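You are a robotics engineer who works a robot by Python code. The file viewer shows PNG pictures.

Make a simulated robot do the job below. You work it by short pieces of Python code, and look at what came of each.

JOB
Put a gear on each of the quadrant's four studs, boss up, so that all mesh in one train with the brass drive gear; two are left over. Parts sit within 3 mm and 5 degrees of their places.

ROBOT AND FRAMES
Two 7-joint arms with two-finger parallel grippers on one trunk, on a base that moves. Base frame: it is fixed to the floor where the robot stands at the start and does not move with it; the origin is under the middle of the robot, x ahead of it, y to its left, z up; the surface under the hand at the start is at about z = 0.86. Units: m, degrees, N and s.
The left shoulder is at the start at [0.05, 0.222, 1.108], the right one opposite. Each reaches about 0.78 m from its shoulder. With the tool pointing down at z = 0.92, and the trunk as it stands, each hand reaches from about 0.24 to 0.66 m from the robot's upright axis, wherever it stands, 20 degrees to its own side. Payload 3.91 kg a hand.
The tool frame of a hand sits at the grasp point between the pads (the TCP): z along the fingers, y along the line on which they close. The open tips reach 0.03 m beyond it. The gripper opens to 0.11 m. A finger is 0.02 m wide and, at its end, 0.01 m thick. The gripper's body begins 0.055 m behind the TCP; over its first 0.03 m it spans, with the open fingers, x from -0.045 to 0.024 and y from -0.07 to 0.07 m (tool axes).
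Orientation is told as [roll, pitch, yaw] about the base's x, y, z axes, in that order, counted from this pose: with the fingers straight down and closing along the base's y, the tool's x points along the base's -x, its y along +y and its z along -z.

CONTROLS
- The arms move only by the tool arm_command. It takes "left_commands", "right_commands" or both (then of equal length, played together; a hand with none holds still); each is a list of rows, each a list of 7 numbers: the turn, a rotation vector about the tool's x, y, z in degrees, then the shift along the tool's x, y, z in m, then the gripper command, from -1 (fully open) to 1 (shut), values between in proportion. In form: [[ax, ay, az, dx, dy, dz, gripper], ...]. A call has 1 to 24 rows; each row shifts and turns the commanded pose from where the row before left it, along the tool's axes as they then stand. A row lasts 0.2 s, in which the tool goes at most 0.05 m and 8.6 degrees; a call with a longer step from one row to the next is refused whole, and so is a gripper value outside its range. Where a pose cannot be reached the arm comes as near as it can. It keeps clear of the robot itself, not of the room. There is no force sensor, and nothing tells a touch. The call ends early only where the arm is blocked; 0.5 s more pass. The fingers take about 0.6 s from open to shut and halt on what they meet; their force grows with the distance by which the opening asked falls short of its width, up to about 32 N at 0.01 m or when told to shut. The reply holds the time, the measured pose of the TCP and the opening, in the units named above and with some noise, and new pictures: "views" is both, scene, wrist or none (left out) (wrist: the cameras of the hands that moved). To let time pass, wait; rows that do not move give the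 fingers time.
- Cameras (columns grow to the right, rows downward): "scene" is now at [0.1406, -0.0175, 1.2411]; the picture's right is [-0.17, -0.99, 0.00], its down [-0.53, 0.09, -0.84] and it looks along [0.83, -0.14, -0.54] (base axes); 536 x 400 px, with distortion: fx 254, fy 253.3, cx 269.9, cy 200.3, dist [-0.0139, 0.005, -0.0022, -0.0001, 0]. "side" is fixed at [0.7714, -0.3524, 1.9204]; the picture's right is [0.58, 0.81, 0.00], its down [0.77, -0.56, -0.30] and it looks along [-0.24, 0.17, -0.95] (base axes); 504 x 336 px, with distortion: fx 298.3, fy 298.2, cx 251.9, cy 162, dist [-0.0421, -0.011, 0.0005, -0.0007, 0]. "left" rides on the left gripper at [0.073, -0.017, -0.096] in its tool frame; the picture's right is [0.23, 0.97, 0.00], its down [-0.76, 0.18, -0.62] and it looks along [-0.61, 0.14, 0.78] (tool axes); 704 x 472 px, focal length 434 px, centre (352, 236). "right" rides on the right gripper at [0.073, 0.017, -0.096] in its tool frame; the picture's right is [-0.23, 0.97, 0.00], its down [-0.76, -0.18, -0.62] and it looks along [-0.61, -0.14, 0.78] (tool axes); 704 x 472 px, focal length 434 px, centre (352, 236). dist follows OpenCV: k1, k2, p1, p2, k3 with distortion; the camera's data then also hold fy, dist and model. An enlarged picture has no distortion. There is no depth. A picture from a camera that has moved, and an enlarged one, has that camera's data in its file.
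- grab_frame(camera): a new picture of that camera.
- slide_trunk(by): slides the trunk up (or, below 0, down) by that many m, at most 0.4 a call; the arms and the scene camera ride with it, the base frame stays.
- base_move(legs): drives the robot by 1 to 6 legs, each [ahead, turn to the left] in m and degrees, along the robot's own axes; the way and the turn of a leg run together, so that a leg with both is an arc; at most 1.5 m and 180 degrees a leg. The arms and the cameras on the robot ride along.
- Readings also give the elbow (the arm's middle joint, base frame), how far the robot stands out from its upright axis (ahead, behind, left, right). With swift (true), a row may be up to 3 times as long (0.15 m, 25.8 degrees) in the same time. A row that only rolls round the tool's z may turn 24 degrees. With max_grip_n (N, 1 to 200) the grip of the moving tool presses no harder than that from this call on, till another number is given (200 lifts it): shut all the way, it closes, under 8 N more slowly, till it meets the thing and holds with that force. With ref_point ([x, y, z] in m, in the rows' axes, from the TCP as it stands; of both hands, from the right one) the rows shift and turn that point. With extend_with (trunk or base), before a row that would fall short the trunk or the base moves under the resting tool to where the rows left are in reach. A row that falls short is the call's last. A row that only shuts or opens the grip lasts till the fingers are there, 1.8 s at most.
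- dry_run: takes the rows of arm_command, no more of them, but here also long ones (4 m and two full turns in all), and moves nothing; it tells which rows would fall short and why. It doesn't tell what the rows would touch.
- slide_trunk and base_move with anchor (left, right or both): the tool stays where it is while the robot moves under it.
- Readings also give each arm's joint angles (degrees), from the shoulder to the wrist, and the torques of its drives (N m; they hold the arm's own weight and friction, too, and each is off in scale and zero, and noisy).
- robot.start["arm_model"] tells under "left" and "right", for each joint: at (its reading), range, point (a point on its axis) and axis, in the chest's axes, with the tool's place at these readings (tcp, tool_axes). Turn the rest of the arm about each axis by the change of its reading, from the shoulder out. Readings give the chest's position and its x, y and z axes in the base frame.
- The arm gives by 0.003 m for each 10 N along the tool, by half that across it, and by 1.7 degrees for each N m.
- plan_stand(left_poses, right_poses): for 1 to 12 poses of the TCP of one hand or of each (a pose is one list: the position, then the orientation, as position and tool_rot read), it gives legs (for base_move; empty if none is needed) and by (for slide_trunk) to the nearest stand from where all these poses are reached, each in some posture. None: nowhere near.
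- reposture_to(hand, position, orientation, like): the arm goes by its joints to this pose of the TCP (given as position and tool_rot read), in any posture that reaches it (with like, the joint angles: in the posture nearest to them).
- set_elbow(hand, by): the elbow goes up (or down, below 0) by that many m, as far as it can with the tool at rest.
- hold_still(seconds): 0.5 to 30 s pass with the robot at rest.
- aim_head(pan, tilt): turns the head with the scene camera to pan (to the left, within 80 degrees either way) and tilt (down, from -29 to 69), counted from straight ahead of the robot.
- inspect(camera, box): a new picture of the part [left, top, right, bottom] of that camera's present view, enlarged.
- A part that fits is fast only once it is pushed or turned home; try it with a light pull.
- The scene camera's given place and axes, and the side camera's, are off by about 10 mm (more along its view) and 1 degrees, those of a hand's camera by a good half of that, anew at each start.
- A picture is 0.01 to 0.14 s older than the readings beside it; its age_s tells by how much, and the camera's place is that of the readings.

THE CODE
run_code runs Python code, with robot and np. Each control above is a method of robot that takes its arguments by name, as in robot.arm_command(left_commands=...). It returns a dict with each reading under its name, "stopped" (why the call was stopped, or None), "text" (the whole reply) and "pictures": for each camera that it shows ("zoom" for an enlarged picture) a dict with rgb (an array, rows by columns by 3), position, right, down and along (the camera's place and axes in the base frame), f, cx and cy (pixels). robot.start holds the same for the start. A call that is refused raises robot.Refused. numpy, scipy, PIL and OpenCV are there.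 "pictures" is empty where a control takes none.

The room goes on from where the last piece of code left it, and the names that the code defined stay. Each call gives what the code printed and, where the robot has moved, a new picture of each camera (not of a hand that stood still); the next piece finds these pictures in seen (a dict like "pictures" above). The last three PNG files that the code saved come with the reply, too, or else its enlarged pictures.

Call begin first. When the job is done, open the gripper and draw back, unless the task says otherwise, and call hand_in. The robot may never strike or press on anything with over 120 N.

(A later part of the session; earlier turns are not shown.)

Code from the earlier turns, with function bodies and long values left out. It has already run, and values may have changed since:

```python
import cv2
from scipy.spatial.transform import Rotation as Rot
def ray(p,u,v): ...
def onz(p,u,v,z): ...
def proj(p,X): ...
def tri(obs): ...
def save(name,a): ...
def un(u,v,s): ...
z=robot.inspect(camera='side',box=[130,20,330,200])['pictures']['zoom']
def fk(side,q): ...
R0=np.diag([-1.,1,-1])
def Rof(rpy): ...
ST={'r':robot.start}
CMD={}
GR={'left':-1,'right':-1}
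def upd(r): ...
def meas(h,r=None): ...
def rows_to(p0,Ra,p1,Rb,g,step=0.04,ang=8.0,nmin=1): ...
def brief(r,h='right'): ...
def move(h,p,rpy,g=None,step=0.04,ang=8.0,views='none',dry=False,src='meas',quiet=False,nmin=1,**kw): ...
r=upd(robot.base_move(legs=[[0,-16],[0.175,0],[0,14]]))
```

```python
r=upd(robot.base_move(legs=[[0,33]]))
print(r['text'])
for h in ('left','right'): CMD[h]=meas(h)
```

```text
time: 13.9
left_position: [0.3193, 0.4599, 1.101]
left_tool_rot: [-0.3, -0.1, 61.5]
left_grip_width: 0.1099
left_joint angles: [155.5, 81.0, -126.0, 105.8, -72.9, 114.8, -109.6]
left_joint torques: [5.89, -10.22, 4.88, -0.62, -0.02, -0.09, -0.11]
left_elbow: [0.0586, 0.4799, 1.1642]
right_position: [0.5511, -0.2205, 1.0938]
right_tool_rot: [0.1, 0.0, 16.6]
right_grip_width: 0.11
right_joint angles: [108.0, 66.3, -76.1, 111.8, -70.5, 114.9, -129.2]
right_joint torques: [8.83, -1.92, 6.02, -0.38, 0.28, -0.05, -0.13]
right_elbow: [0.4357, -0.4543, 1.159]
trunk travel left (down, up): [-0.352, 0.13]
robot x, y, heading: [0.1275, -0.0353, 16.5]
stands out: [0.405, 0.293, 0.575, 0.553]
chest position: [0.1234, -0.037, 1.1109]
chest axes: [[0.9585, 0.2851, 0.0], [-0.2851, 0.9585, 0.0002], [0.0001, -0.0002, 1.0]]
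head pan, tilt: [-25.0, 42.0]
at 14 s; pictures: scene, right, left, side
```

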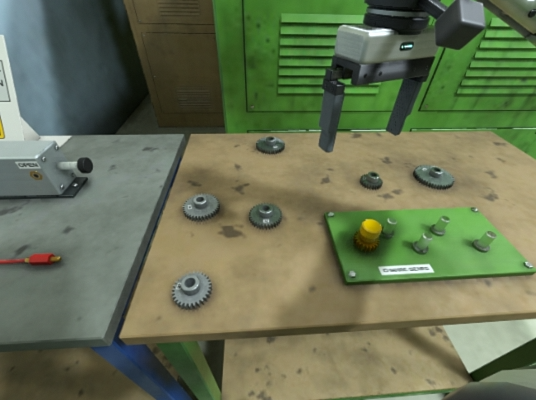

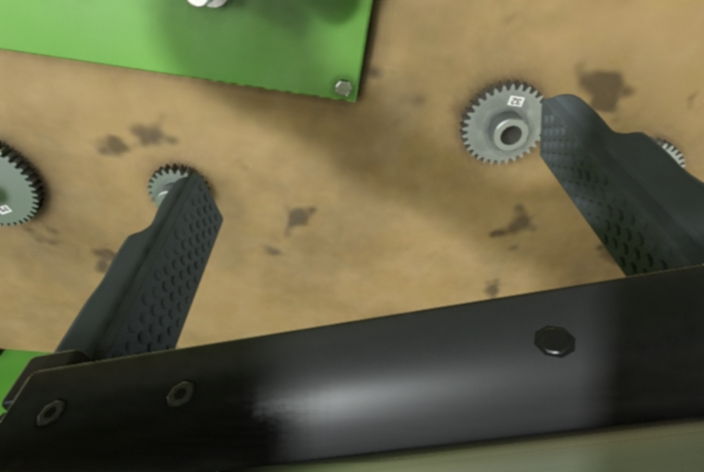

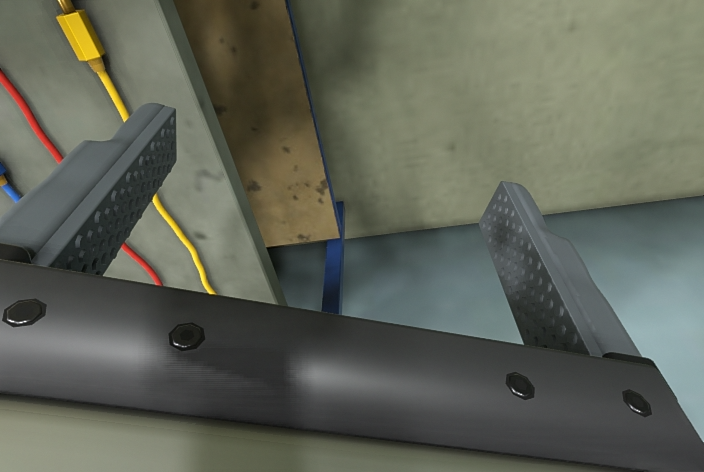

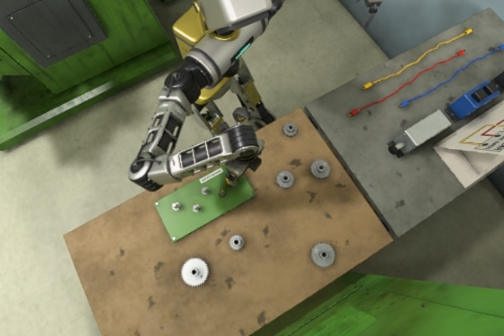

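```python
pts={'A':(0.481,0.036),'B':(0.671,0.028),'E':(0.704,-0.371),'F':(0.705,-0.538),'s1':(0.54,-0.313),'s2':(0.495,-0.356),'s3':(0.53,-0.416),'s4':(0.482,-0.472)}
p0,Ra=meas('right')
for k,(x,y) in pts.items():
    out=[]
    for yaw in (30,0,-30,-60,-90):
        rows=rows_to(p0,Ra,[x,y,1.0],Rof([0,0,yaw]),-1,0.2,40)+[[0,0,0,0,0,0.1,-1]]
        t=robot.dry_run(right_commands=rows)['text']
        out.append((yaw,'ok' if t.startswith('every') else t[28:95]))
    print(k,out)
```

```text
A [(30, 'ok'), (0, 'ok'), (-30, 'ok'), (-60, 'ok'), (-90, 'ok')]
B [(30, 'ok'), (0, 'ok'), (-30, 'ok'), (-60, 'ok'), (-90, 'ok')]
E [(30, ' row 2, 3 (row 2: joint 7 at its end (1 is at the shoulder); short '), (0, 'ok'), (-30, 'ok'), (-60, 'ok'), (-90, 'ok')]
F [(30, ' row 1, 2, 3 (row 1: joint 6, 7 at its end (1 is at the shoulder); '), (0, ' row 2, 3 (row 2: joint 7 at its end (1 is at the shoulder); short '), (-30, 'ok'), (-60, 'ok'), (-90, 'ok')]
s1 [(30, 'ok'), (0, 'ok'), (-30, 'ok'), (-60, 'ok'), (-90, 'ok')]
s2 [(30, 'ok'), (0, 'ok'), (-30, 'ok'), (-60, 'ok'), (-90, 'ok')]
s3 [(30, ' row 2, 3 (row 2: joint 7 at its end (1 is at the shoulder); short '), (0, 'ok'), (-30, 'ok'), (-60, 'ok'), (-90, 'ok')]
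s4 [(30, ' row 2, 3 (row 2: joint 6, 7 at its end (1 is at the shoulder); sho'), (0, 'ok'), (-30, 'ok'), (-60, 'ok'), (-90, 'ok')]
at 14 s; pictures: scene, side
```

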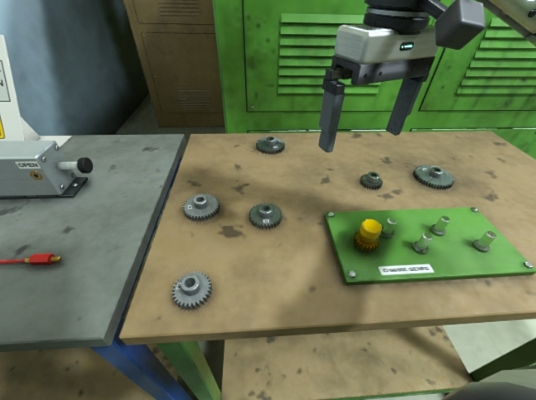

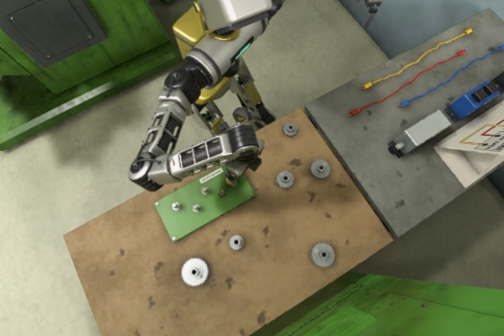

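```python
V=[]
def look(h='right'):
    r=upd(robot.grab_frame(camera=h)) if False else robot.grab_frame(camera=h)
    return r
r=move('right',[0.50,-0.33,1.00],[0,0,0],views='wrist')
print(r.keys())
g=robot.grab_frame(camera='right'); print(g.keys(), g['text'])
def camrel(r):
    p,R=meas('right',r); c=r['pictures']['right']
    return R.T@(c['position']-p), R.T@np.array([c['right'],c['down'],c['along']]).T
print(camrel(r)); print(camrel(robot.start))
for i in range(4):
    r=upd(robot.hold_still(seconds=0.5)); brief(r)
```

```text
t 15.2 right [0.5, -0.3302, 1.0023] [0.3, -0.3, 0.1] w 0.11 q [98.7, 97.6, -79.5, 128.0, -78.9, 105.4, -131.7] chest z 1.1109 stopped: None
dict_keys(['stopped', 'text', 'time', 'left_position', 'left_tool_rot', 'left_grip_width', 'left_joint angles', 'left_joint torques', 'left_elbow', 'right_position', 'right_tool_rot', 'right_grip_width', 'right_joint angles', 'right_joint torques', 'right_elbow', "right joints allow a turn about the tool's z of", 'trunk travel left (down, up)', 'robot x, y, heading', 'stands out', 'chest position', 'chest axes', 'head pan, tilt', 'pictures'])
dict_keys(['stopped', 'text', 'taken', 'pictures']) taken
(array([ 0.0745,  0.0174, -0.097 ]), array([[-0.226 , -0.7629, -0.6057],
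       [ 0.9741, -0.1763, -0.1416],
       [ 0.0013, -0.6219,  0.7831]]))
(array([ 0.0731,  0.0187, -0.0954]), array([[-0.2266, -0.7607, -0.6083],
       [ 0.974 , -0.1767, -0.1418],
       [ 0.0003, -0.6247,  0.781 ]]))
t 15.7 right [0.4987, -0.33, 1.0016] [0.2, -0.3, 0.1] w 0.11 q [98.7, 97.6, -79.4, 128.1, -78.8, 105.5, -131.6] chest z 1.1109 stopped: None
t 16.2 right [0.4988, -0.33, 1.0017] [0.2, -0.3, 0.1] w 0.11 q [98.8, 97.5, -79.4, 128.1, -78.8, 105.5, -131.6] chest z 1.1109 stopped: None
t 16.7 right [0.4988, -0.3299, 1.0017] [0.2, -0.3, 0.1] w 0.11 q [98.8, 97.5, -79.4, 128.1, -78.8, 105.5, -131.6] chest z 1.1109 stopped: None
t 17.2 right [0.4988, -0.3299, 1.0017] [0.2, -0.3, 0.1] w 0.11 q [98.8, 97.5, -79.4, 128.1, -78.8, 105.5, -131.6] chest z 1.1109 stopped: None
at 17 s; pictures: scene, right, side
```

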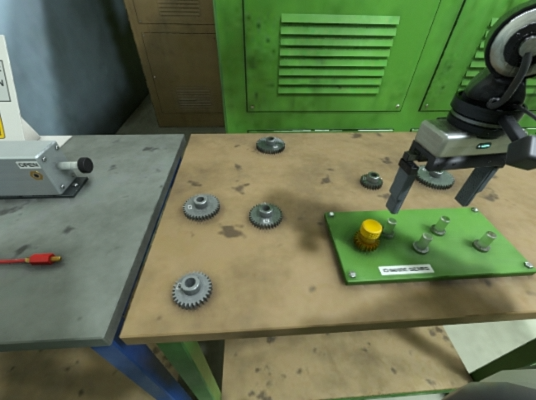

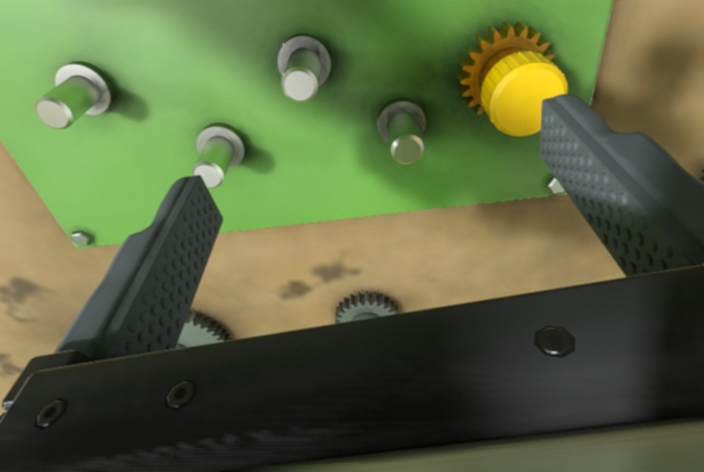

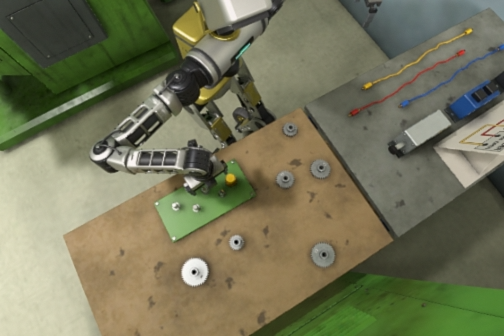

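```python
def snap(tag=None,zooms=(),h='right'):
    r=upd(robot.hold_still(seconds=0.5))
    c=robot.grab_frame(camera=h)['pictures'][h]
    d={'tag':tag,'r':r,'c':c,'tcp':meas(h,r),'z':[]}
    for b in zooms:
        d['z'].append(robot.inspect(camera=h,box=[int(x) for x in b])['pictures']['zoom'])
    return d
def relc(d):
    p,R=d['tcp'];c=d['c']
    return R.T@(c['position']-p), Rot.from_matrix(R.T@np.array([c['right'],c['down'],c['along']]).T).as_rotvec(degrees=True)
tgt=np.array([0.485,-0.335,0.875])
views=[(0,1.0,0,0),(0,1.06,0,0),(-45,1.0,0,0),(-90,0.99,0,0),(-90,1.05,0,0),(-135,1.0,0,0),(-175,1.0,0,0)]
for yaw,zz,ro,pi in views:
    R=Rof([ro,pi,yaw]); p=tgt+R@np.array([0.012,0,0]); p[2]=zz
    r=move('right',p,[ro,pi,yaw])
    if r['stopped']: break
    d=snap((yaw,zz)); V.append(d); print(relc(d), d['tcp'][0]-p)
t=[d['c']['rgb'] for d in V]; t+= [t[0]*0]*(8-len(t))
save('a.png',np.vstack([np.hstack(t[i:i+2]) for i in (0,2)]))
save('b.png',np.vstack([np.hstack(t[i:i+2]) for i in (4,6)]))
```

```text
t 17.9 right [0.4734, -0.3355, 1.0019] [-0.2, 0.2, -0.4] w 0.11 q [98.7, 102.1, -78.4, 132.7, -77.4, 106.3, -130.9] chest z 1.1109 stopped: None
(array([ 0.0726,  0.0167, -0.0959]), array([-27.2537, -34.475 ,  98.7705])) [ 0.0004 -0.0005  0.002 ]
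t 19.4 right [0.4716, -0.336, 1.0585] [-0.1, 0.3, 0.1] w 0.11 q [101.2, 97.4, -69.5, 128.3, -70.1, 115.7, -128.4] chest z 1.1162 stopped: None
(array([ 0.0706,  0.0181, -0.0955]), array([-27.4455, -34.6281,  98.7043])) [-0.0016 -0.0006 -0.0016]
t 21.5 right [0.4799, -0.3253, 0.9999] [0.2, -0.1, -45.1] w 0.11 q [91.9, 100.6, -74.3, 133.0, -78.3, 102.7, -84.7] chest z 1.1161 stopped: None
(array([ 0.073 ,  0.0172, -0.0947]), array([-27.4738, -34.5197,  98.8876])) [0.003  0.0009 0.0002]
t 23.4 right [0.4837, -0.3209, 0.9896] [0.2, -0.2, -89.9] w 0.11 q [87.4, 99.7, -72.7, 132.8, -79.8, 100.5, -39.4] chest z 1.1161 stopped: None
(array([ 0.072 ,  0.0177, -0.0955]), array([-27.4356, -34.6748,  98.7334])) [-0.0012  0.0017 -0.0004]
t 24.8 right [0.4837, -0.3233, 1.0503] [-0.2, 0.4, -90.3] w 0.11 q [94.2, 94.8, -64.0, 127.2, -70.5, 113.6, -36.6] chest z 1.1095 stopped: None
(array([ 0.0725,  0.0173, -0.0949]), array([-27.6019, -34.4513,  98.714 ])) [-0.0014 -0.0004 -0.0001]
t 26.9 right [0.4948, -0.3278, 1.0006] [0.2, 0.1, -135.0] w 0.11 q [85.9, 98.2, -67.9, 129.2, -78.1, 103.4, 4.2] chest z 1.1096 stopped: None
(array([ 0.0728,  0.0164, -0.0959]), array([-27.4026, -34.5829,  98.7885])) [ 0.0014 -0.0014  0.001 ]
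t 29.0 right [0.4966, -0.3333, 0.9989] [0.0, -0.1, -175.2] w 0.11 q [84.5, 98.6, -66.4, 127.8, -77.9, 103.8, 42.6] chest z 1.106 stopped: None
(array([ 0.0739,  0.0171, -0.0964]), array([-27.3261, -34.6636,  98.7636])) [-0.0003  0.001  -0.0012]
at 29 s; pictures: scene, right, side, a.png, b.png
```

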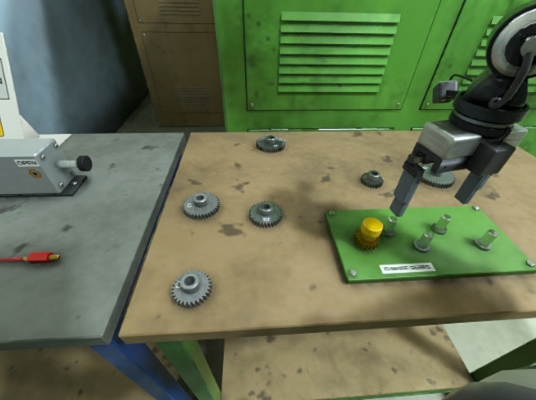

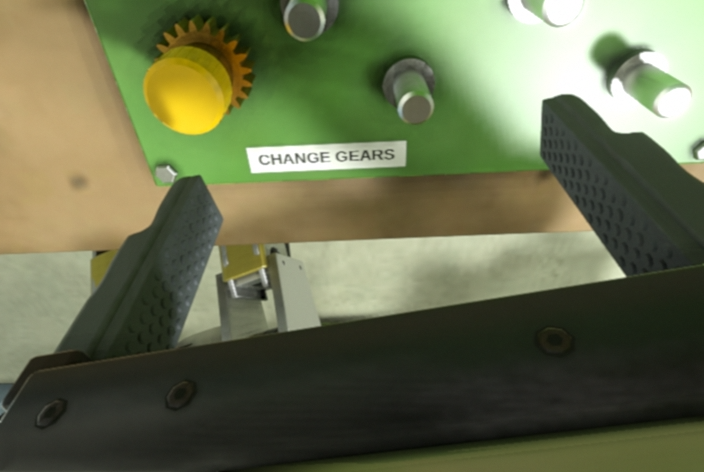

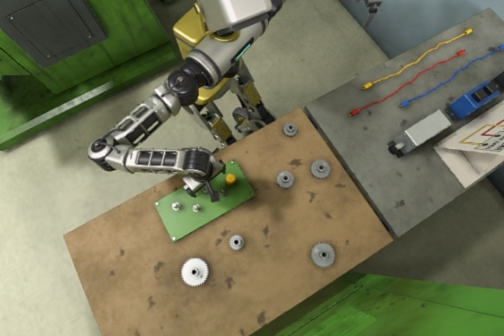

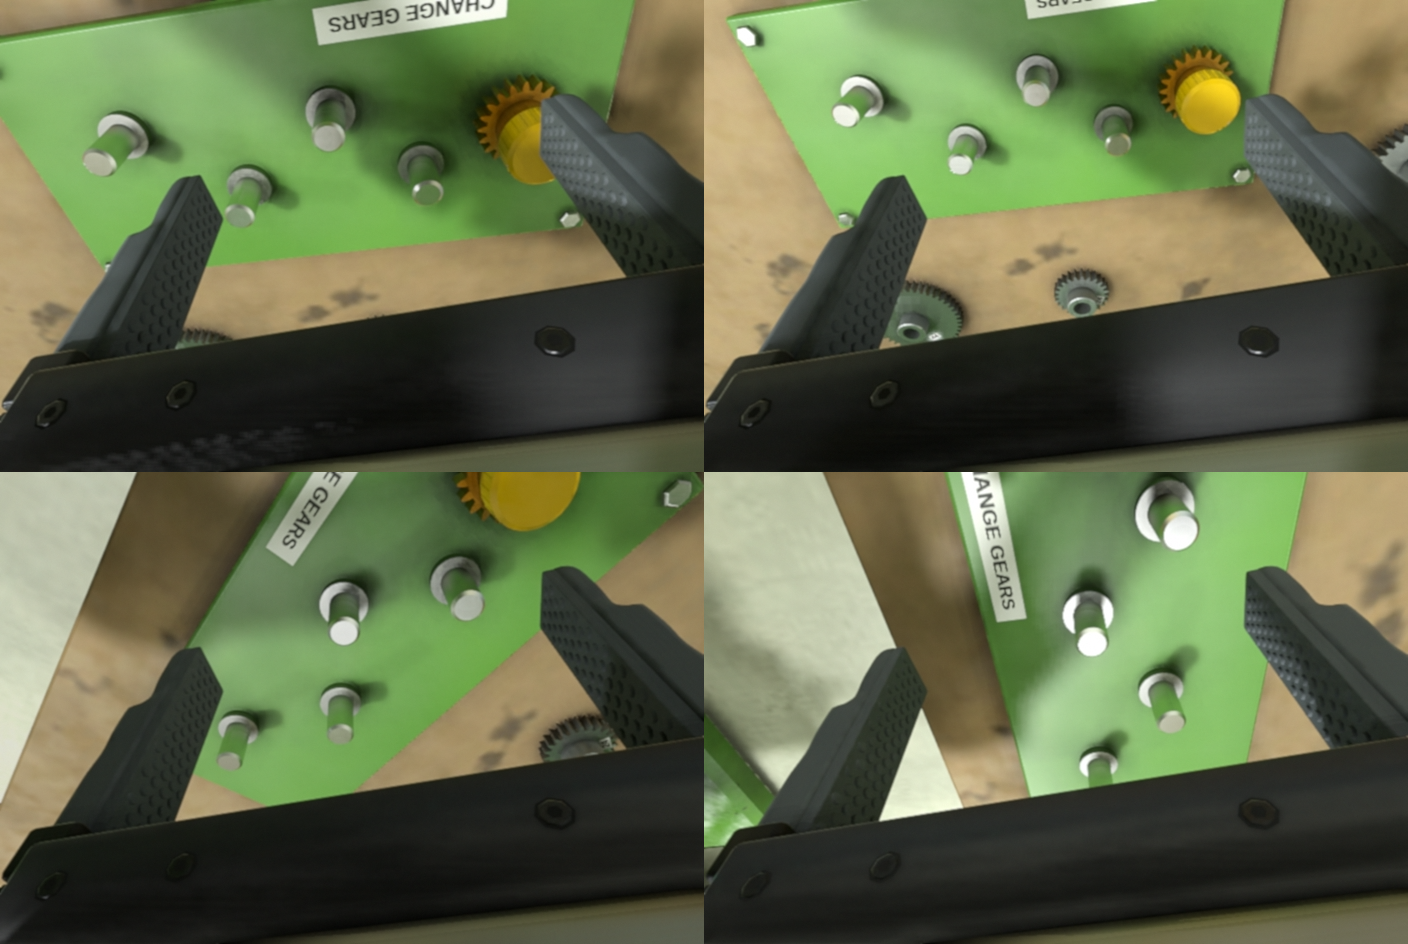

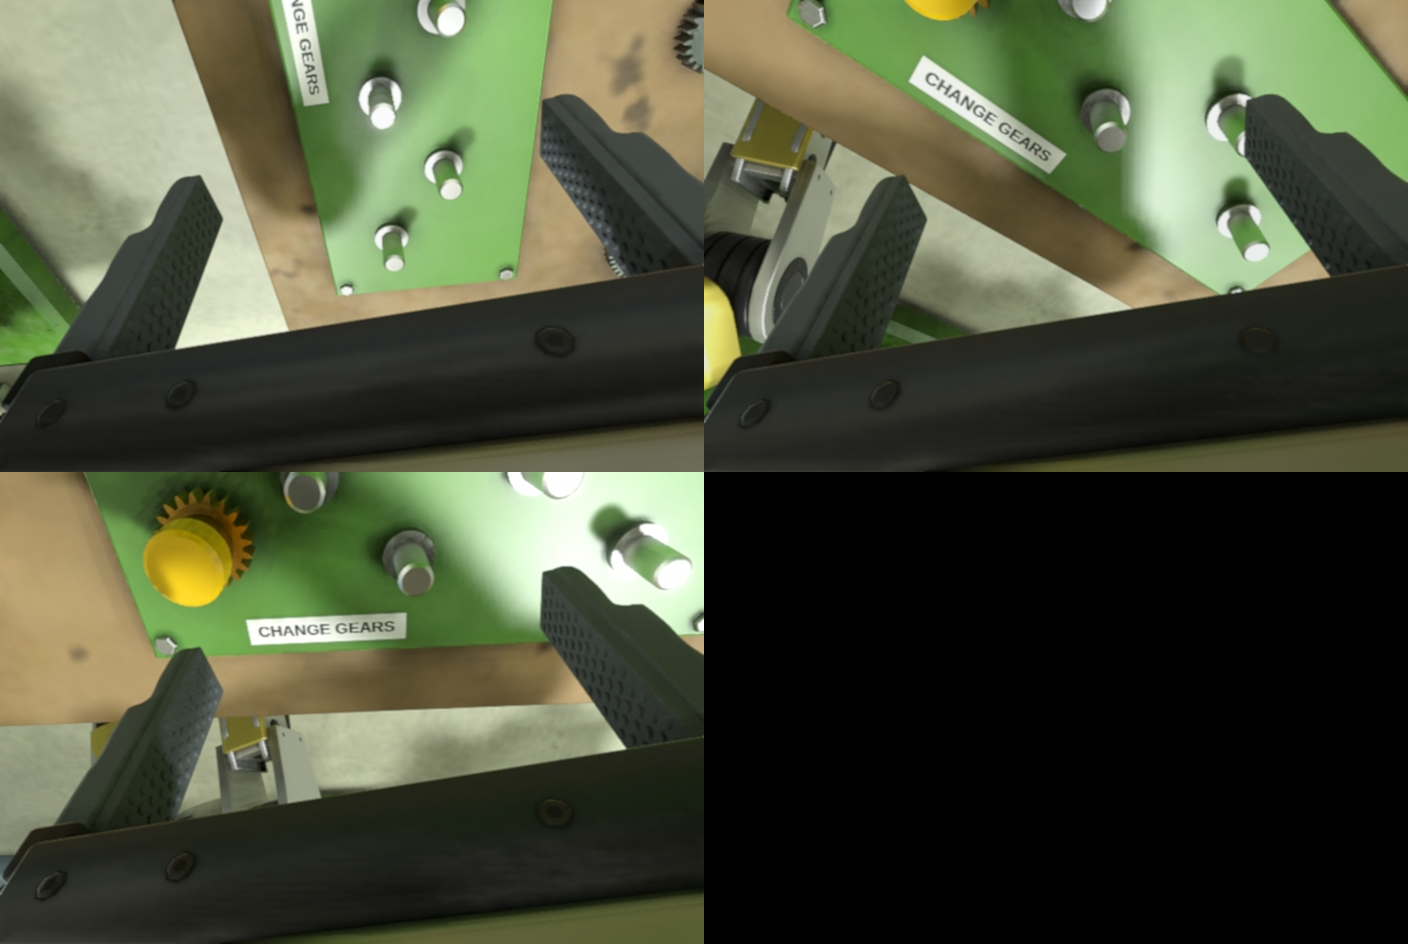

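```python
from scipy.optimize import least_squares
OB=[{'s1':(428,190),'s2':(328,136),'s3':(240,213),'s4':(99,160),'Sf':(319,45),'Sn':(312,9),'Cf':(506,17)},
{'s1':(414,143),'s2':(333,93),'s3':(257,163),'s4':(141,114),'Sf':(324,18)},
{'s1':(468,133),'s2':(344,160),'s3':(340,260),'s4':(230,287),'Sf':(293,93),'Sn':(266,74)},
{'s1':(477,59),'s2':(388,170),'s3':(467,249),'Sf':(322,147),'Sn':(293,150)},
{'s1':(451,20),'s2':(382,116),'s3':(450,188),'s4':(394,262),'Sf':(328,102),'Sn':(304,106)},
{'s2':(407,138),'s4':(552,250),'Sf':(362,154),'Sn':(347,173),'Cf':(220,57),'Cn':(205,80)},
{'s1':(305,20),'s2':(415,109),'s4':(672,103),'Sf':(406,141),'Sn':(406,166),'Cf':(247,148),'Cn':(250,173)}]
names=['s1','s2','s3','s4','Sf','Sn','Cf','Cn']
def camM(c): return np.array([c['right'],c['down'],c['along']]).T
def corr(c,x):
    M=camM(c); M2=M@Rot.from_rotvec(x[3:6]).as_matrix()
    o=dict(c); o['position']=np.array(c['position'])+M@x[:3]; o['right'],o['down'],o['along']=M2.T
    return o
Mn=Rot.from_rotvec([-27.41,-34.57,98.76],degrees=True).as_matrix(); tn=np.array([0.073,0.017,-0.096])
def fromtcp(d):
    p,R=d['tcp']; o=dict(d['c']); o['position']=p+R@tn; o['right'],o['down'],o['along']=(R@Mn).T; return o
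X0=np.array([tri([(V[i]['c'],*OB[i][n]) for i in range(7) if n in OB[i]])[0] for n in names])
for mode in ('cam','tcp'):
    cs=[d['c'] if mode=='cam' else fromtcp(d) for d in V]
    def res(x):
        X=x[6:].reshape(-1,3); o=[]
        for i in range(7):
            c=corr(cs[i],x[:6])
            for n,uv in OB[i].items(): o+=list(proj(c,X[names.index(n)])[0]-uv)
        return np.r_[o,x[:3]/0.005*0.7,x[3:6]/0.01*0.7]
    s=least_squares(res,np.r_[np.zeros(6),X0.ravel()])
    print(mode,'rms',np.sqrt(np.mean(s.fun[:-6]**2)),s.x[:3],np.degrees(s.x[3:6])); print(s.x[6:].reshape(-1,3))
    print(np.linalg.norm(np.diff(s.x[6:].reshape(-1,3)[:4],axis=0),axis=1))
    if mode=='cam': sol=s; print(s.fun[:-6].round(1))
```

```text
cam rms 0.8713515223491201 [-0.0047  0.0058 -0.0058] [-0.5803 -0.0175  0.0755]
[[ 0.5321 -0.314   0.9138]
 [ 0.489  -0.3558  0.9156]
 [ 0.5227 -0.4156  0.9133]
 [ 0.4752 -0.4702  0.9146]
 [ 0.4561 -0.353   0.8825]
 [ 0.4401 -0.3521  0.8815]
 [ 0.4645 -0.2645  0.883 ]
 [ 0.452  -0.2628  0.8884]]
[0.0601 0.0686 0.0724]
[ 0.6  2.1  1.8  1.   1.4  0.7  2.4  0.7  1.4  0.   0.9 -0.2  0.8  0.1
 -0.7  0.2 -1.9 -0.1 -1.6 -1.  -0.9 -1.3 -0.3 -0.5 -0.2  0.3 -0.3 -0.5
  0.2  0.4 -1.2  0.9 -0.6  1.  -1.   1.2 -2.3 -0.3 -1.   0.6 -0.6 -0.6
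 -0.5 -0.7 -0.4 -0.1 -0.5 -0.4  0.3  0.4  0.4  0.5 -0.8  0.6  0.5  0.2
  0.4 -0.3 -0.8 -1.3 -1.  -0.1  0.2 -0.8 -0.8 -0.7  0.2 -1.1  0.1 -0.4
 -0.  -1.1  0.8 -0.   0.9 -0.7  0.9  0.6  0.8 -0.2  1.5  0.9  0.2  0.4]
tcp rms 1.0297991235975295 [-0.0062  0.0048 -0.0074] [-1.103   0.0258  1.0587]
[[ 0.5318 -0.3146  0.9156]
 [ 0.488  -0.3561  0.9168]
 [ 0.5207 -0.4163  0.9157]
 [ 0.4726 -0.4702  0.9168]
 [ 0.4553 -0.3528  0.8843]
 [ 0.4397 -0.3513  0.8842]
 [ 0.4657 -0.2646  0.8854]
 [ 0.4532 -0.2629  0.8903]]
[0.0604 0.0685 0.0723]
at 29 s; pictures: none, as the robot has not moved
```

```python
XC=sol.x[:6].copy(); PT={n:sol.x[6:].reshape(-1,3)[i] for i,n in enumerate(names)}
def zbox(c,X,half):
    u,v=proj(corr(c,XC),X)[0]; hw=half*1.49
    u=min(max(u,hw),704-hw); v=min(max(v,half),472-half)
    return [int(u-hw),int(v-half),int(u+hw),int(v+half)]
def snapz(tag=None,box=(176,0,616,295)):
    return snap(tag,zooms=[box])
V2=[]
tgt=np.array([0.492,-0.335,0.895])
views=[(-175,0.13,0,0),(-135,0.12,0,0),(-90,0.12,0,0),(-90,0.13,20,0),(-90,0.13,-18,0),(-60,0.13,0,-18),(-40,0.13,0,15),(-30,0.12,0,0),(0,0.12,0,0)]
for yaw,dist,ro,pi in views:
    R=Rot.from_euler('xyz',[ro,pi,0],degrees=True).as_matrix()@Rof([0,0,yaw])
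    rpy=Rot.from_matrix(R@R0.T).as_euler('xyz',degrees=True)
    p=tgt+R@np.array([0.022,0.003,-dist])
    p0,Ra=CMD['right']
    t=robot.dry_run(right_commands=rows_to(p0,Ra,p,R,-1,0.2,40))['text']
    if not t.startswith('every'): print('skip',yaw,ro,pi,t[:120]); continue
    r=move('right',p,rpy,src='cmd')
    if r['stopped']: break
    d=snapz((yaw,dist,ro,pi)); d['cmd']=CMD['right']; V2.append(d)
t=[d['z'][0]['rgb'] for d in V2]; t+= [t[0]*0]*(12-len(t))
save('a.png',np.vstack([np.hstack(t[i:i+2]) for i in (0,2)]))
save('b.png',np.vstack([np.hstack(t[i:i+2]) for i in (4,6,8)]))
```

```text
t 30.1 right [0.5153, -0.3353, 1.0252] [0.0, -0.1, -174.9] w 0.11 q [85.9, 93.9, -62.8, 122.3, -76.8, 109.3, 42.2] chest z 1.106 stopped: None
t 32.1 right [0.5099, -0.32, 1.0129] [0.1, -0.2, -134.8] w 0.11 q [83.6, 93.2, -62.4, 125.4, -77.2, 107.1, 5.7] chest z 1.106 stopped: None
t 34.2 right [0.4941, -0.3118, 1.0133] [-0.2, -0.2, -90.0] w 0.11 q [82.5, 94.1, -60.6, 128.7, -75.5, 106.9, -36.5] chest z 1.106 stopped: None
t 35.6 right [0.4968, -0.36, 1.0233] [0.2, 19.9, -89.8] w 0.11 q [83.7, 109.2, -65.5, 117.7, -61.6, 95.6, -60.0] chest z 1.106 stopped: None
t 38.0 right [0.4949, -0.2726, 1.011] [0.1, -18.4, -90.2] w 0.11 q [114.3, 75.6, -97.7, 132.1, -80.4, 115.3, -17.7] chest z 1.1124 stopped: None
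skip -60 0 -18 right hand would fall short: row 1 (row 1: joint 4 at its end (1 is at the shoulder); short by 0.032 m and 18.0 degrees;
t 40.5 right [0.5125, -0.3165, 1.0231] [-9.9, 11.4, -41.0] w 0.11 q [110.5, 85.4, -92.7, 114.5, -68.9, 115.5, -89.0] chest z 1.1125 stopped: None
t 41.9 right [0.4752, -0.3187, 1.0124] [-0.2, -0.3, -29.9] w 0.11 q [112.5, 98.1, -88.8, 132.9, -76.2, 109.4, -96.4] chest z 1.1125 stopped: None
t 43.5 right [0.4715, -0.3315, 1.0156] [-0.1, 0.3, 0.0] w 0.11 q [112.3, 100.0, -87.1, 132.1, -75.5, 111.1, -128.8] chest z 1.1084 stopped: None
at 44 s; pictures: scene, right, side, a.png, b.png
```

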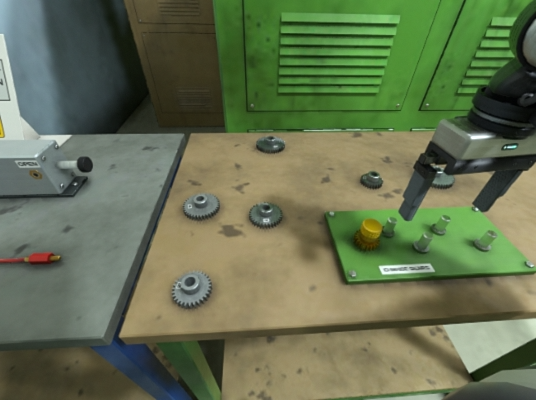

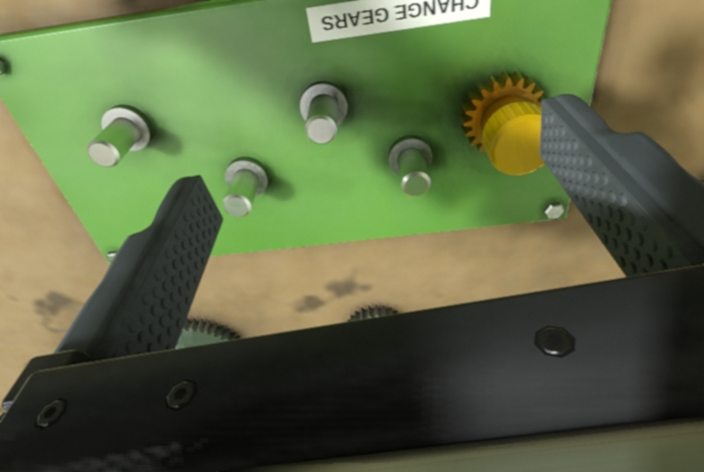

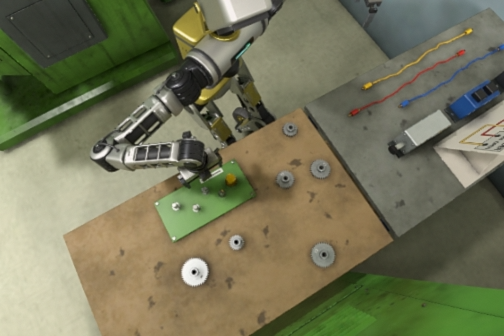

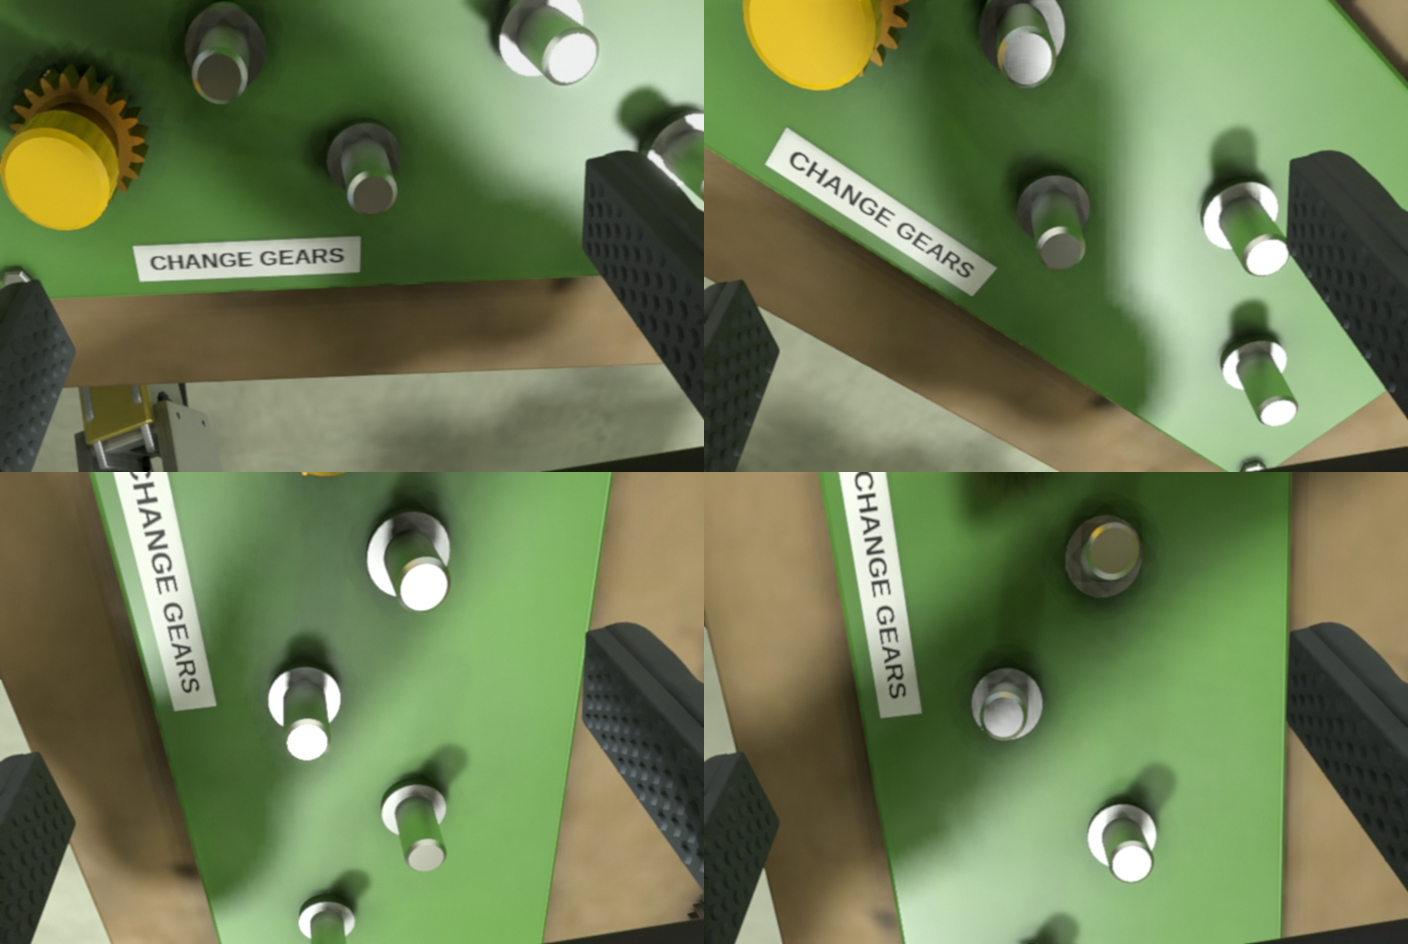

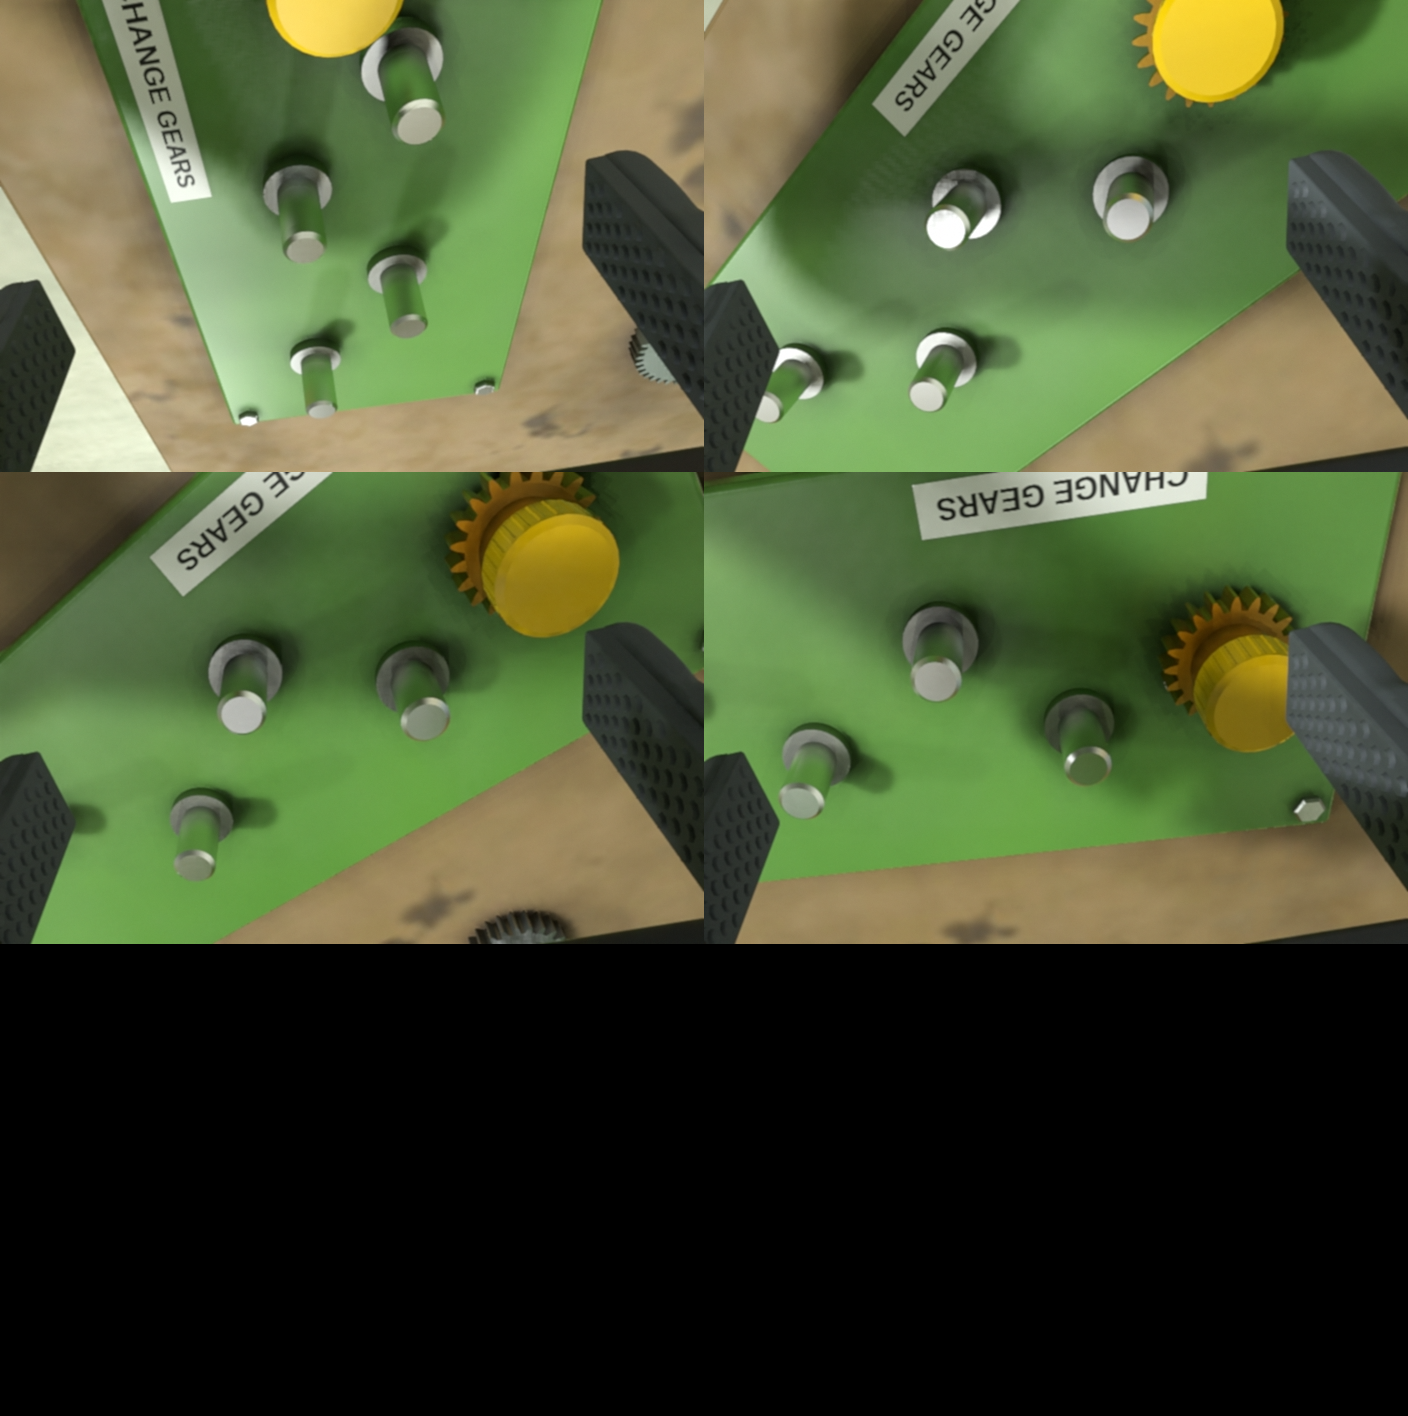

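```python
OB2=[{'s1':(219,75),'s2':(373,194),'s3':(571,58),'Sf':(360,236),'Sn':(360,272),'Cf':(133,246),'Cn':(140,282)},
{'s1':(322,57),'s2':(357,248),'s3':(563,257),'s4':(574,411),'Sf':(293,268),'Sn':(272,296),'Cf':(82,127),'Cn':(62,163)},
{'s1':(425,115),'s2':(307,270),'s3':(426,384),'Sf':(216,234),'Sn':(174,239)},
{'s1':(409,76),'s2':(300,246),'s3':(427,391),'Sf':(217,241),'Sn':(177,246)},
{'s1':(419,124),'s2':(304,248),'s3':(408,325),'s4':(321,410),'Sf':(211,196),'Sn':(172,203)},
{'s1':(424,217),'s2':(243,228),'s3':(223,395),'Sf':(200,136),'Sn':(168,104)},
{'s1':(425,248),'s2':(242,242),'s3':(194,394),'Sf':(183,125),'Sn':(150,86)},
{'s1':(383,294),'s2':(232,209),'s3':(97,330),'Sf':(218,68),'Sn':(208,14),'Cf':(502,25)}]
print({k:v for k,v in V2[0]['z'][0].items() if k!='rgb'},{k:v for k,v in V2[0]['c'].items() if k!='rgb'})
ALLC=[d['c'] for d in V]+[d['z'][0] for d in V2]; ALLO=OB+OB2; ALLD=V+V2
def pert(c,e,piv=None):
    # e: world shift(3), world rotvec(3) about pivot (default 0.12 along view)
    M=camM(c); piv=np.array(c['position'])+0.12*M[:,2] if piv is None else piv
    Q=Rot.from_rotvec(e[3:6]).as_matrix()
    o=dict(c); o['position']=piv+Q@(np.array(c['position'])-piv)+e[:3]; o['right'],o['down'],o['along']=(Q@M).T
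    return o
nV=len(ALLC)
def pts_of(x):
    X=np.zeros((8,3)); X[:,:2]=x[:16].reshape(8,2); X[:4,2]=x[16]; X[4:,2]=x[17]; return X
def res(x):
    X=pts_of(x[6:24]); o=[]
    for i in range(nV):
        e=x[24+6*i:30+6*i]; c=pert(corr(ALLC[i],x[:6]),e)
        for n,uv in ALLO[i].items(): o+=list((proj(c,X[names.index(n)])[0]-np.array(uv)+0.0)/0.6)
    E=x[24:].reshape(-1,6)
    return np.r_[o,x[:3]/0.005,x[3:6]/0.01,(E[:,:3]/0.0006).ravel(),(E[:,3:]/0.002).ravel()]
X0=np.array([PT[n] for n in names])
s=least_squares(res,np.r_[XC,X0[:,:2].ravel(),0.914,0.882,np.zeros(6*nV)],x_scale=0.001)
no=2*sum(len(o) for o in ALLO)
print('rms',0.6*np.sqrt(np.mean(s.fun[:no]**2)),s.x[:3],np.degrees(s.x[3:6])); X=pts_of(s.x[6:24]); print(X)
print(np.linalg.norm(np.diff(X[:4],axis=0),axis=1))
E=s.x[24:].reshape(-1,6); print(np.c_[E[:,:3]*1000,np.degrees(E[:,3:])].round(2))
C=np.linalg.inv(s.jac.T@s.jac); print(np.sqrt(np.diag(C))[:24])
ba=s
```

```text
{'position': array([ 0.589 , -0.3462,  1.1199]), 'right': array([-0.1395, -0.9902,  0.0023]), 'down': array([-0.7737,  0.1104,  0.624 ]), 'along': array([-0.6181,  0.0852, -0.7814]), 'f': 695.3, 'cx': 281.6, 'cy': 377.6, 'age_s': 0.031} {'position': array([ 0.589 , -0.3462,  1.1199]), 'right': array([-0.1395, -0.9902,  0.0023]), 'down': array([-0.7737,  0.1104,  0.624 ]), 'along': array([-0.6181,  0.0852, -0.7814]), 'f': 434.5, 'cx': 352.0, 'cy': 236.0, 'age_s': 0.031}
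rms 0.6256154372606069 [-0.0061  0.0019 -0.0005] [-0.5554  0.2388  0.1947]
[[ 0.5318 -0.3144  0.9085]
 [ 0.4891 -0.3565  0.9085]
 [ 0.5224 -0.4155  0.9085]
 [ 0.4756 -0.4707  0.9085]
 [ 0.4562 -0.3536  0.8752]
 [ 0.4405 -0.3523  0.8752]
 [ 0.4646 -0.2642  0.8752]
 [ 0.449  -0.2624  0.8752]]
[0.06   0.0677 0.0723]
[[ 0.24  0.53  0.82  0.03 -0.01  0.14]
 [-0.34 -0.7   0.37 -0.03  0.02 -0.06]
 [ 0.06 -0.02  0.72 -0.13 -0.03  0.02]
 [-0.09 -0.38 -0.33 -0.02 -0.08 -0.  ]
 [ 0.11 -0.22  0.2  -0.07 -0.07 -0.04]
 [ 0.73 -0.01 -0.07 -0.02 -0.06 -0.07]
 [ 0.08 -0.98 -0.24 -0.07 -0.04  0.14]
 [-0.04  0.71 -0.23  0.07 -0.05  0.  ]
 [-0.86  0.55 -0.11  0.21  0.17 -0.08]
 [-0.38 -0.1  -0.76 -0.09  0.02  0.1 ]
 [-0.09  0.79 -1.34  0.07  0.01 -0.08]
 [ 0.57  0.05 -0.02 -0.   -0.01  0.05]
 [ 0.79  0.02  0.28  0.03 -0.01 -0.03]
 [-0.3  -0.47  0.39  0.01  0.04  0.  ]
 [-0.48  0.23  0.33  0.1  -0.   -0.07]]
[0.0007 0.0011 0.0024 0.0017 0.0041 0.0052 0.0005 0.0004 0.0003 0.0003
 0.0006 0.0008 0.0009 0.0014 0.0004 0.0004 0.0006 0.0004 0.0006 0.0008
 0.0007 0.0008 0.0013 0.0013]
at 44 s; pictures: none, as the robot has not moved
```

```python
XC=ba.x[:6].copy(); PT={n:X[i] for i,n in enumerate(names)}
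def toolcam(c,x=None):
    o=dict(c); o['position']=tn.copy(); o['right'],o['down'],o['along']=Mn.T
    return corr(o,XC if x is None else x)
tc=toolcam(V[0]['c'])
print(tc['position'])
for uv in [(201,176),(222,218),(543,99),(541,153)]: print(onz(tc,*uv,0.03))
FZ=[]
def grip(g,h='right',n=1,**kw):
    GR[h]=g
    r=upd(robot.arm_command(**{h+'_commands':[[0,0,0,0,0,0,g]]*n},views='none',**kw)); brief(r,h); return r
for g in (-1,0,0.6):
    grip(g); d=snap(g,zooms=[(160,70,400,231) if g==-1 else (240,90,480,251),(400,60,640,221)][:2 if g==-1 else 1]); FZ.append(d)
t=[z for d in FZ for z in d['z']]
save('a.png',np.vstack([np.hstack([z['rgb'] for z in t[i:i+2]]) for i in (0,2)]))
print([d['r']['right_grip_width'] for d in FZ])
```

```text
[ 0.0732  0.0107 -0.0976]
[ 0.0094 -0.0561  0.03  ]
[-0.0088 -0.0565  0.03  ]
[0.0106 0.056  0.03  ]
[-0.0082  0.0562  0.03  ]
t 44.3 right [0.4713, -0.3313, 1.0154] [-0.1, 0.3, -0.1] w 0.11 q [112.3, 100.0, -87.1, 132.1, -75.5, 111.2, -128.5] chest z 1.1084 stopped: None
t 45.6 right [0.4713, -0.3313, 1.0155] [-0.1, 0.3, -0.2] w 0.0546 q [112.3, 100.0, -87.1, 132.1, -75.5, 111.2, -128.5] chest z 1.1084 stopped: None
t 46.7 right [0.4713, -0.3313, 1.0154] [-0.1, 0.3, -0.2] w 0.0217 q [112.3, 100.0, -87.1, 132.1, -75.5, 111.2, -128.5] chest z 1.1084 stopped: None
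[0.11, 0.0546, 0.0217]
at 47 s; pictures: scene, right, side, a.png
```

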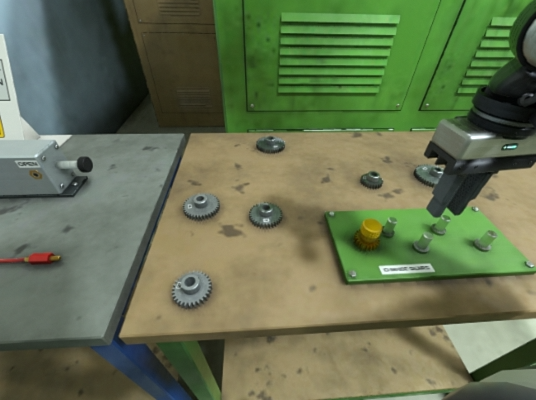

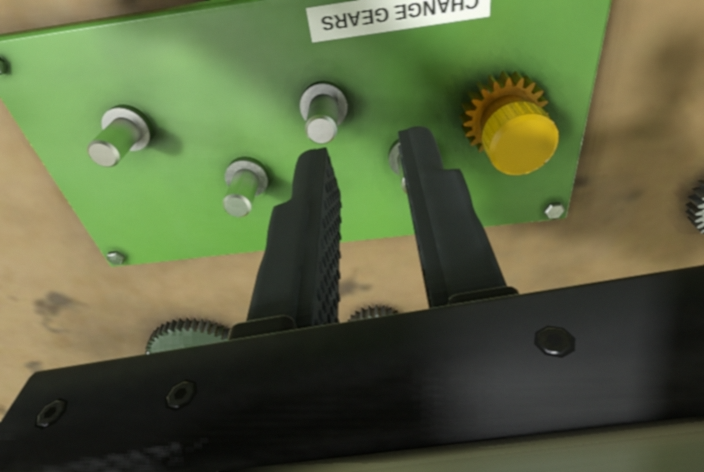

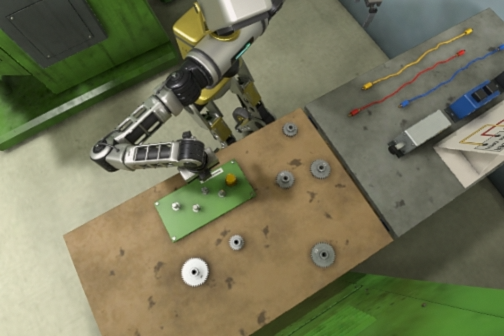

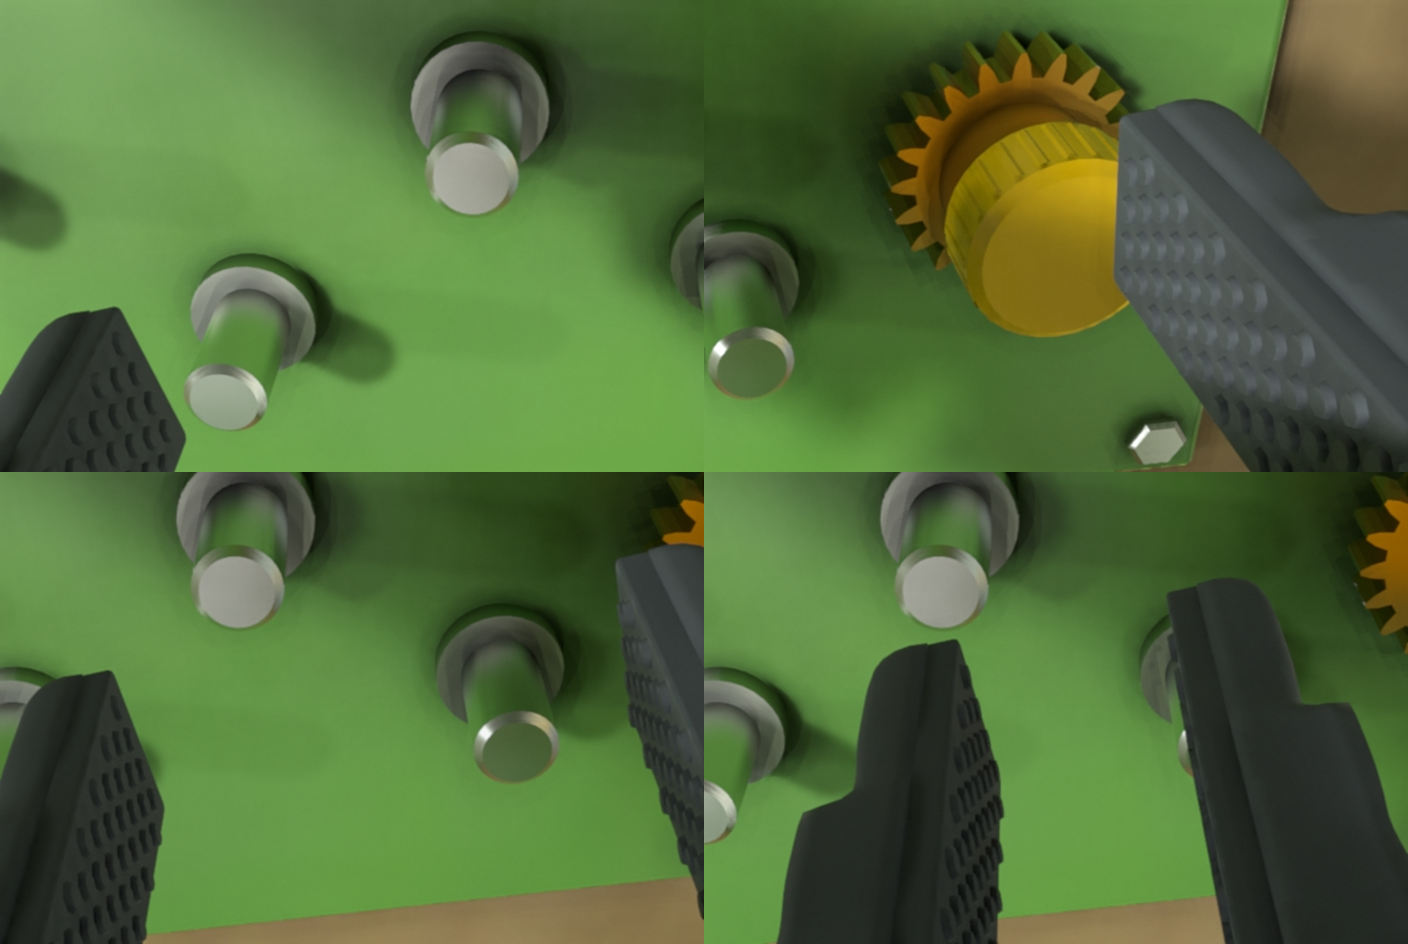

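```python
ws=[0.11,0.11,0.0546,0.0217]
def ftri(obs,sgn):
    ob=[]
    for i,uv in obs:
        c=toolcam(t[i]); c['position']=c['position']-np.array([0,sgn*ws[i]/2,0]); ob.append((c,*uv))
    return tri(ob)
print(ftri([(0,(117,309)),(2,(110,201)),(3,(253,168))],-1))
print(ftri([(1,(417,118)),(2,(617,90)),(3,(464,121))],1))
print(ftri([(0,(186,439)),(2,(164,338))],-1))
# stud dims
c=corr(t[0],XC)
print('stud dia',np.linalg.norm(onz(c,426,175,.907)-onz(c,519,173,.907)),'flat',np.linalg.norm(onz(c,433,178,.9085)-onz(c,511,176,.9085)),'collar',np.linalg.norm(onz(c,411,105,.88)-onz(c,549,103,.88)))
# look at gear E
r=move('right',[0.60,-0.35,1.02],[0,0,-30],g=0,src='cmd')
r=move('right',[0.675,-0.36,0.97],[0,0,-30],g=0,src='cmd')
dE=[snap('E',zooms=[(230,40,500,221)])]
save('a.png',cv2.resize(dE[0]['z'][0]['rgb'],None,fx=2,fy=2,interpolation=cv2.INTER_CUBIC))
```

```text
(array([ 0.0103, -0.001 ,  0.0292]), [array([-0.6, -0.7]), array([ 0.8, -0.8]), array([-0.2,  1.6])])
(array([0.01  , 0.0009, 0.0303]), [array([0.1, 0.6]), array([-0.2, -1.3]), array([0.1, 0.7])])
(array([-0.0092, -0.0011,  0.0294]), [array([-0. , -0.1]), array([0. , 0.1])])
stud dia 0.01599890138573606 flat 0.013345225551510964 collar 0.025907280612307165
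t 48.5 right [0.6019, -0.3504, 1.019] [-0.2, 0.4, -29.9] w 0.0547 q [105.4, 83.2, -88.8, 102.4, -84.3, 106.0, -113.5] chest z 1.1152 stopped: None
t 49.6 right [0.6768, -0.358, 0.9689] [-0.1, 0.2, -29.8] w 0.0547 q [96.7, 73.3, -89.5, 83.9, -88.7, 97.2, -123.0] chest z 1.1089 stopped: None
at 50 s; pictures: scene, right, side, a.png
```

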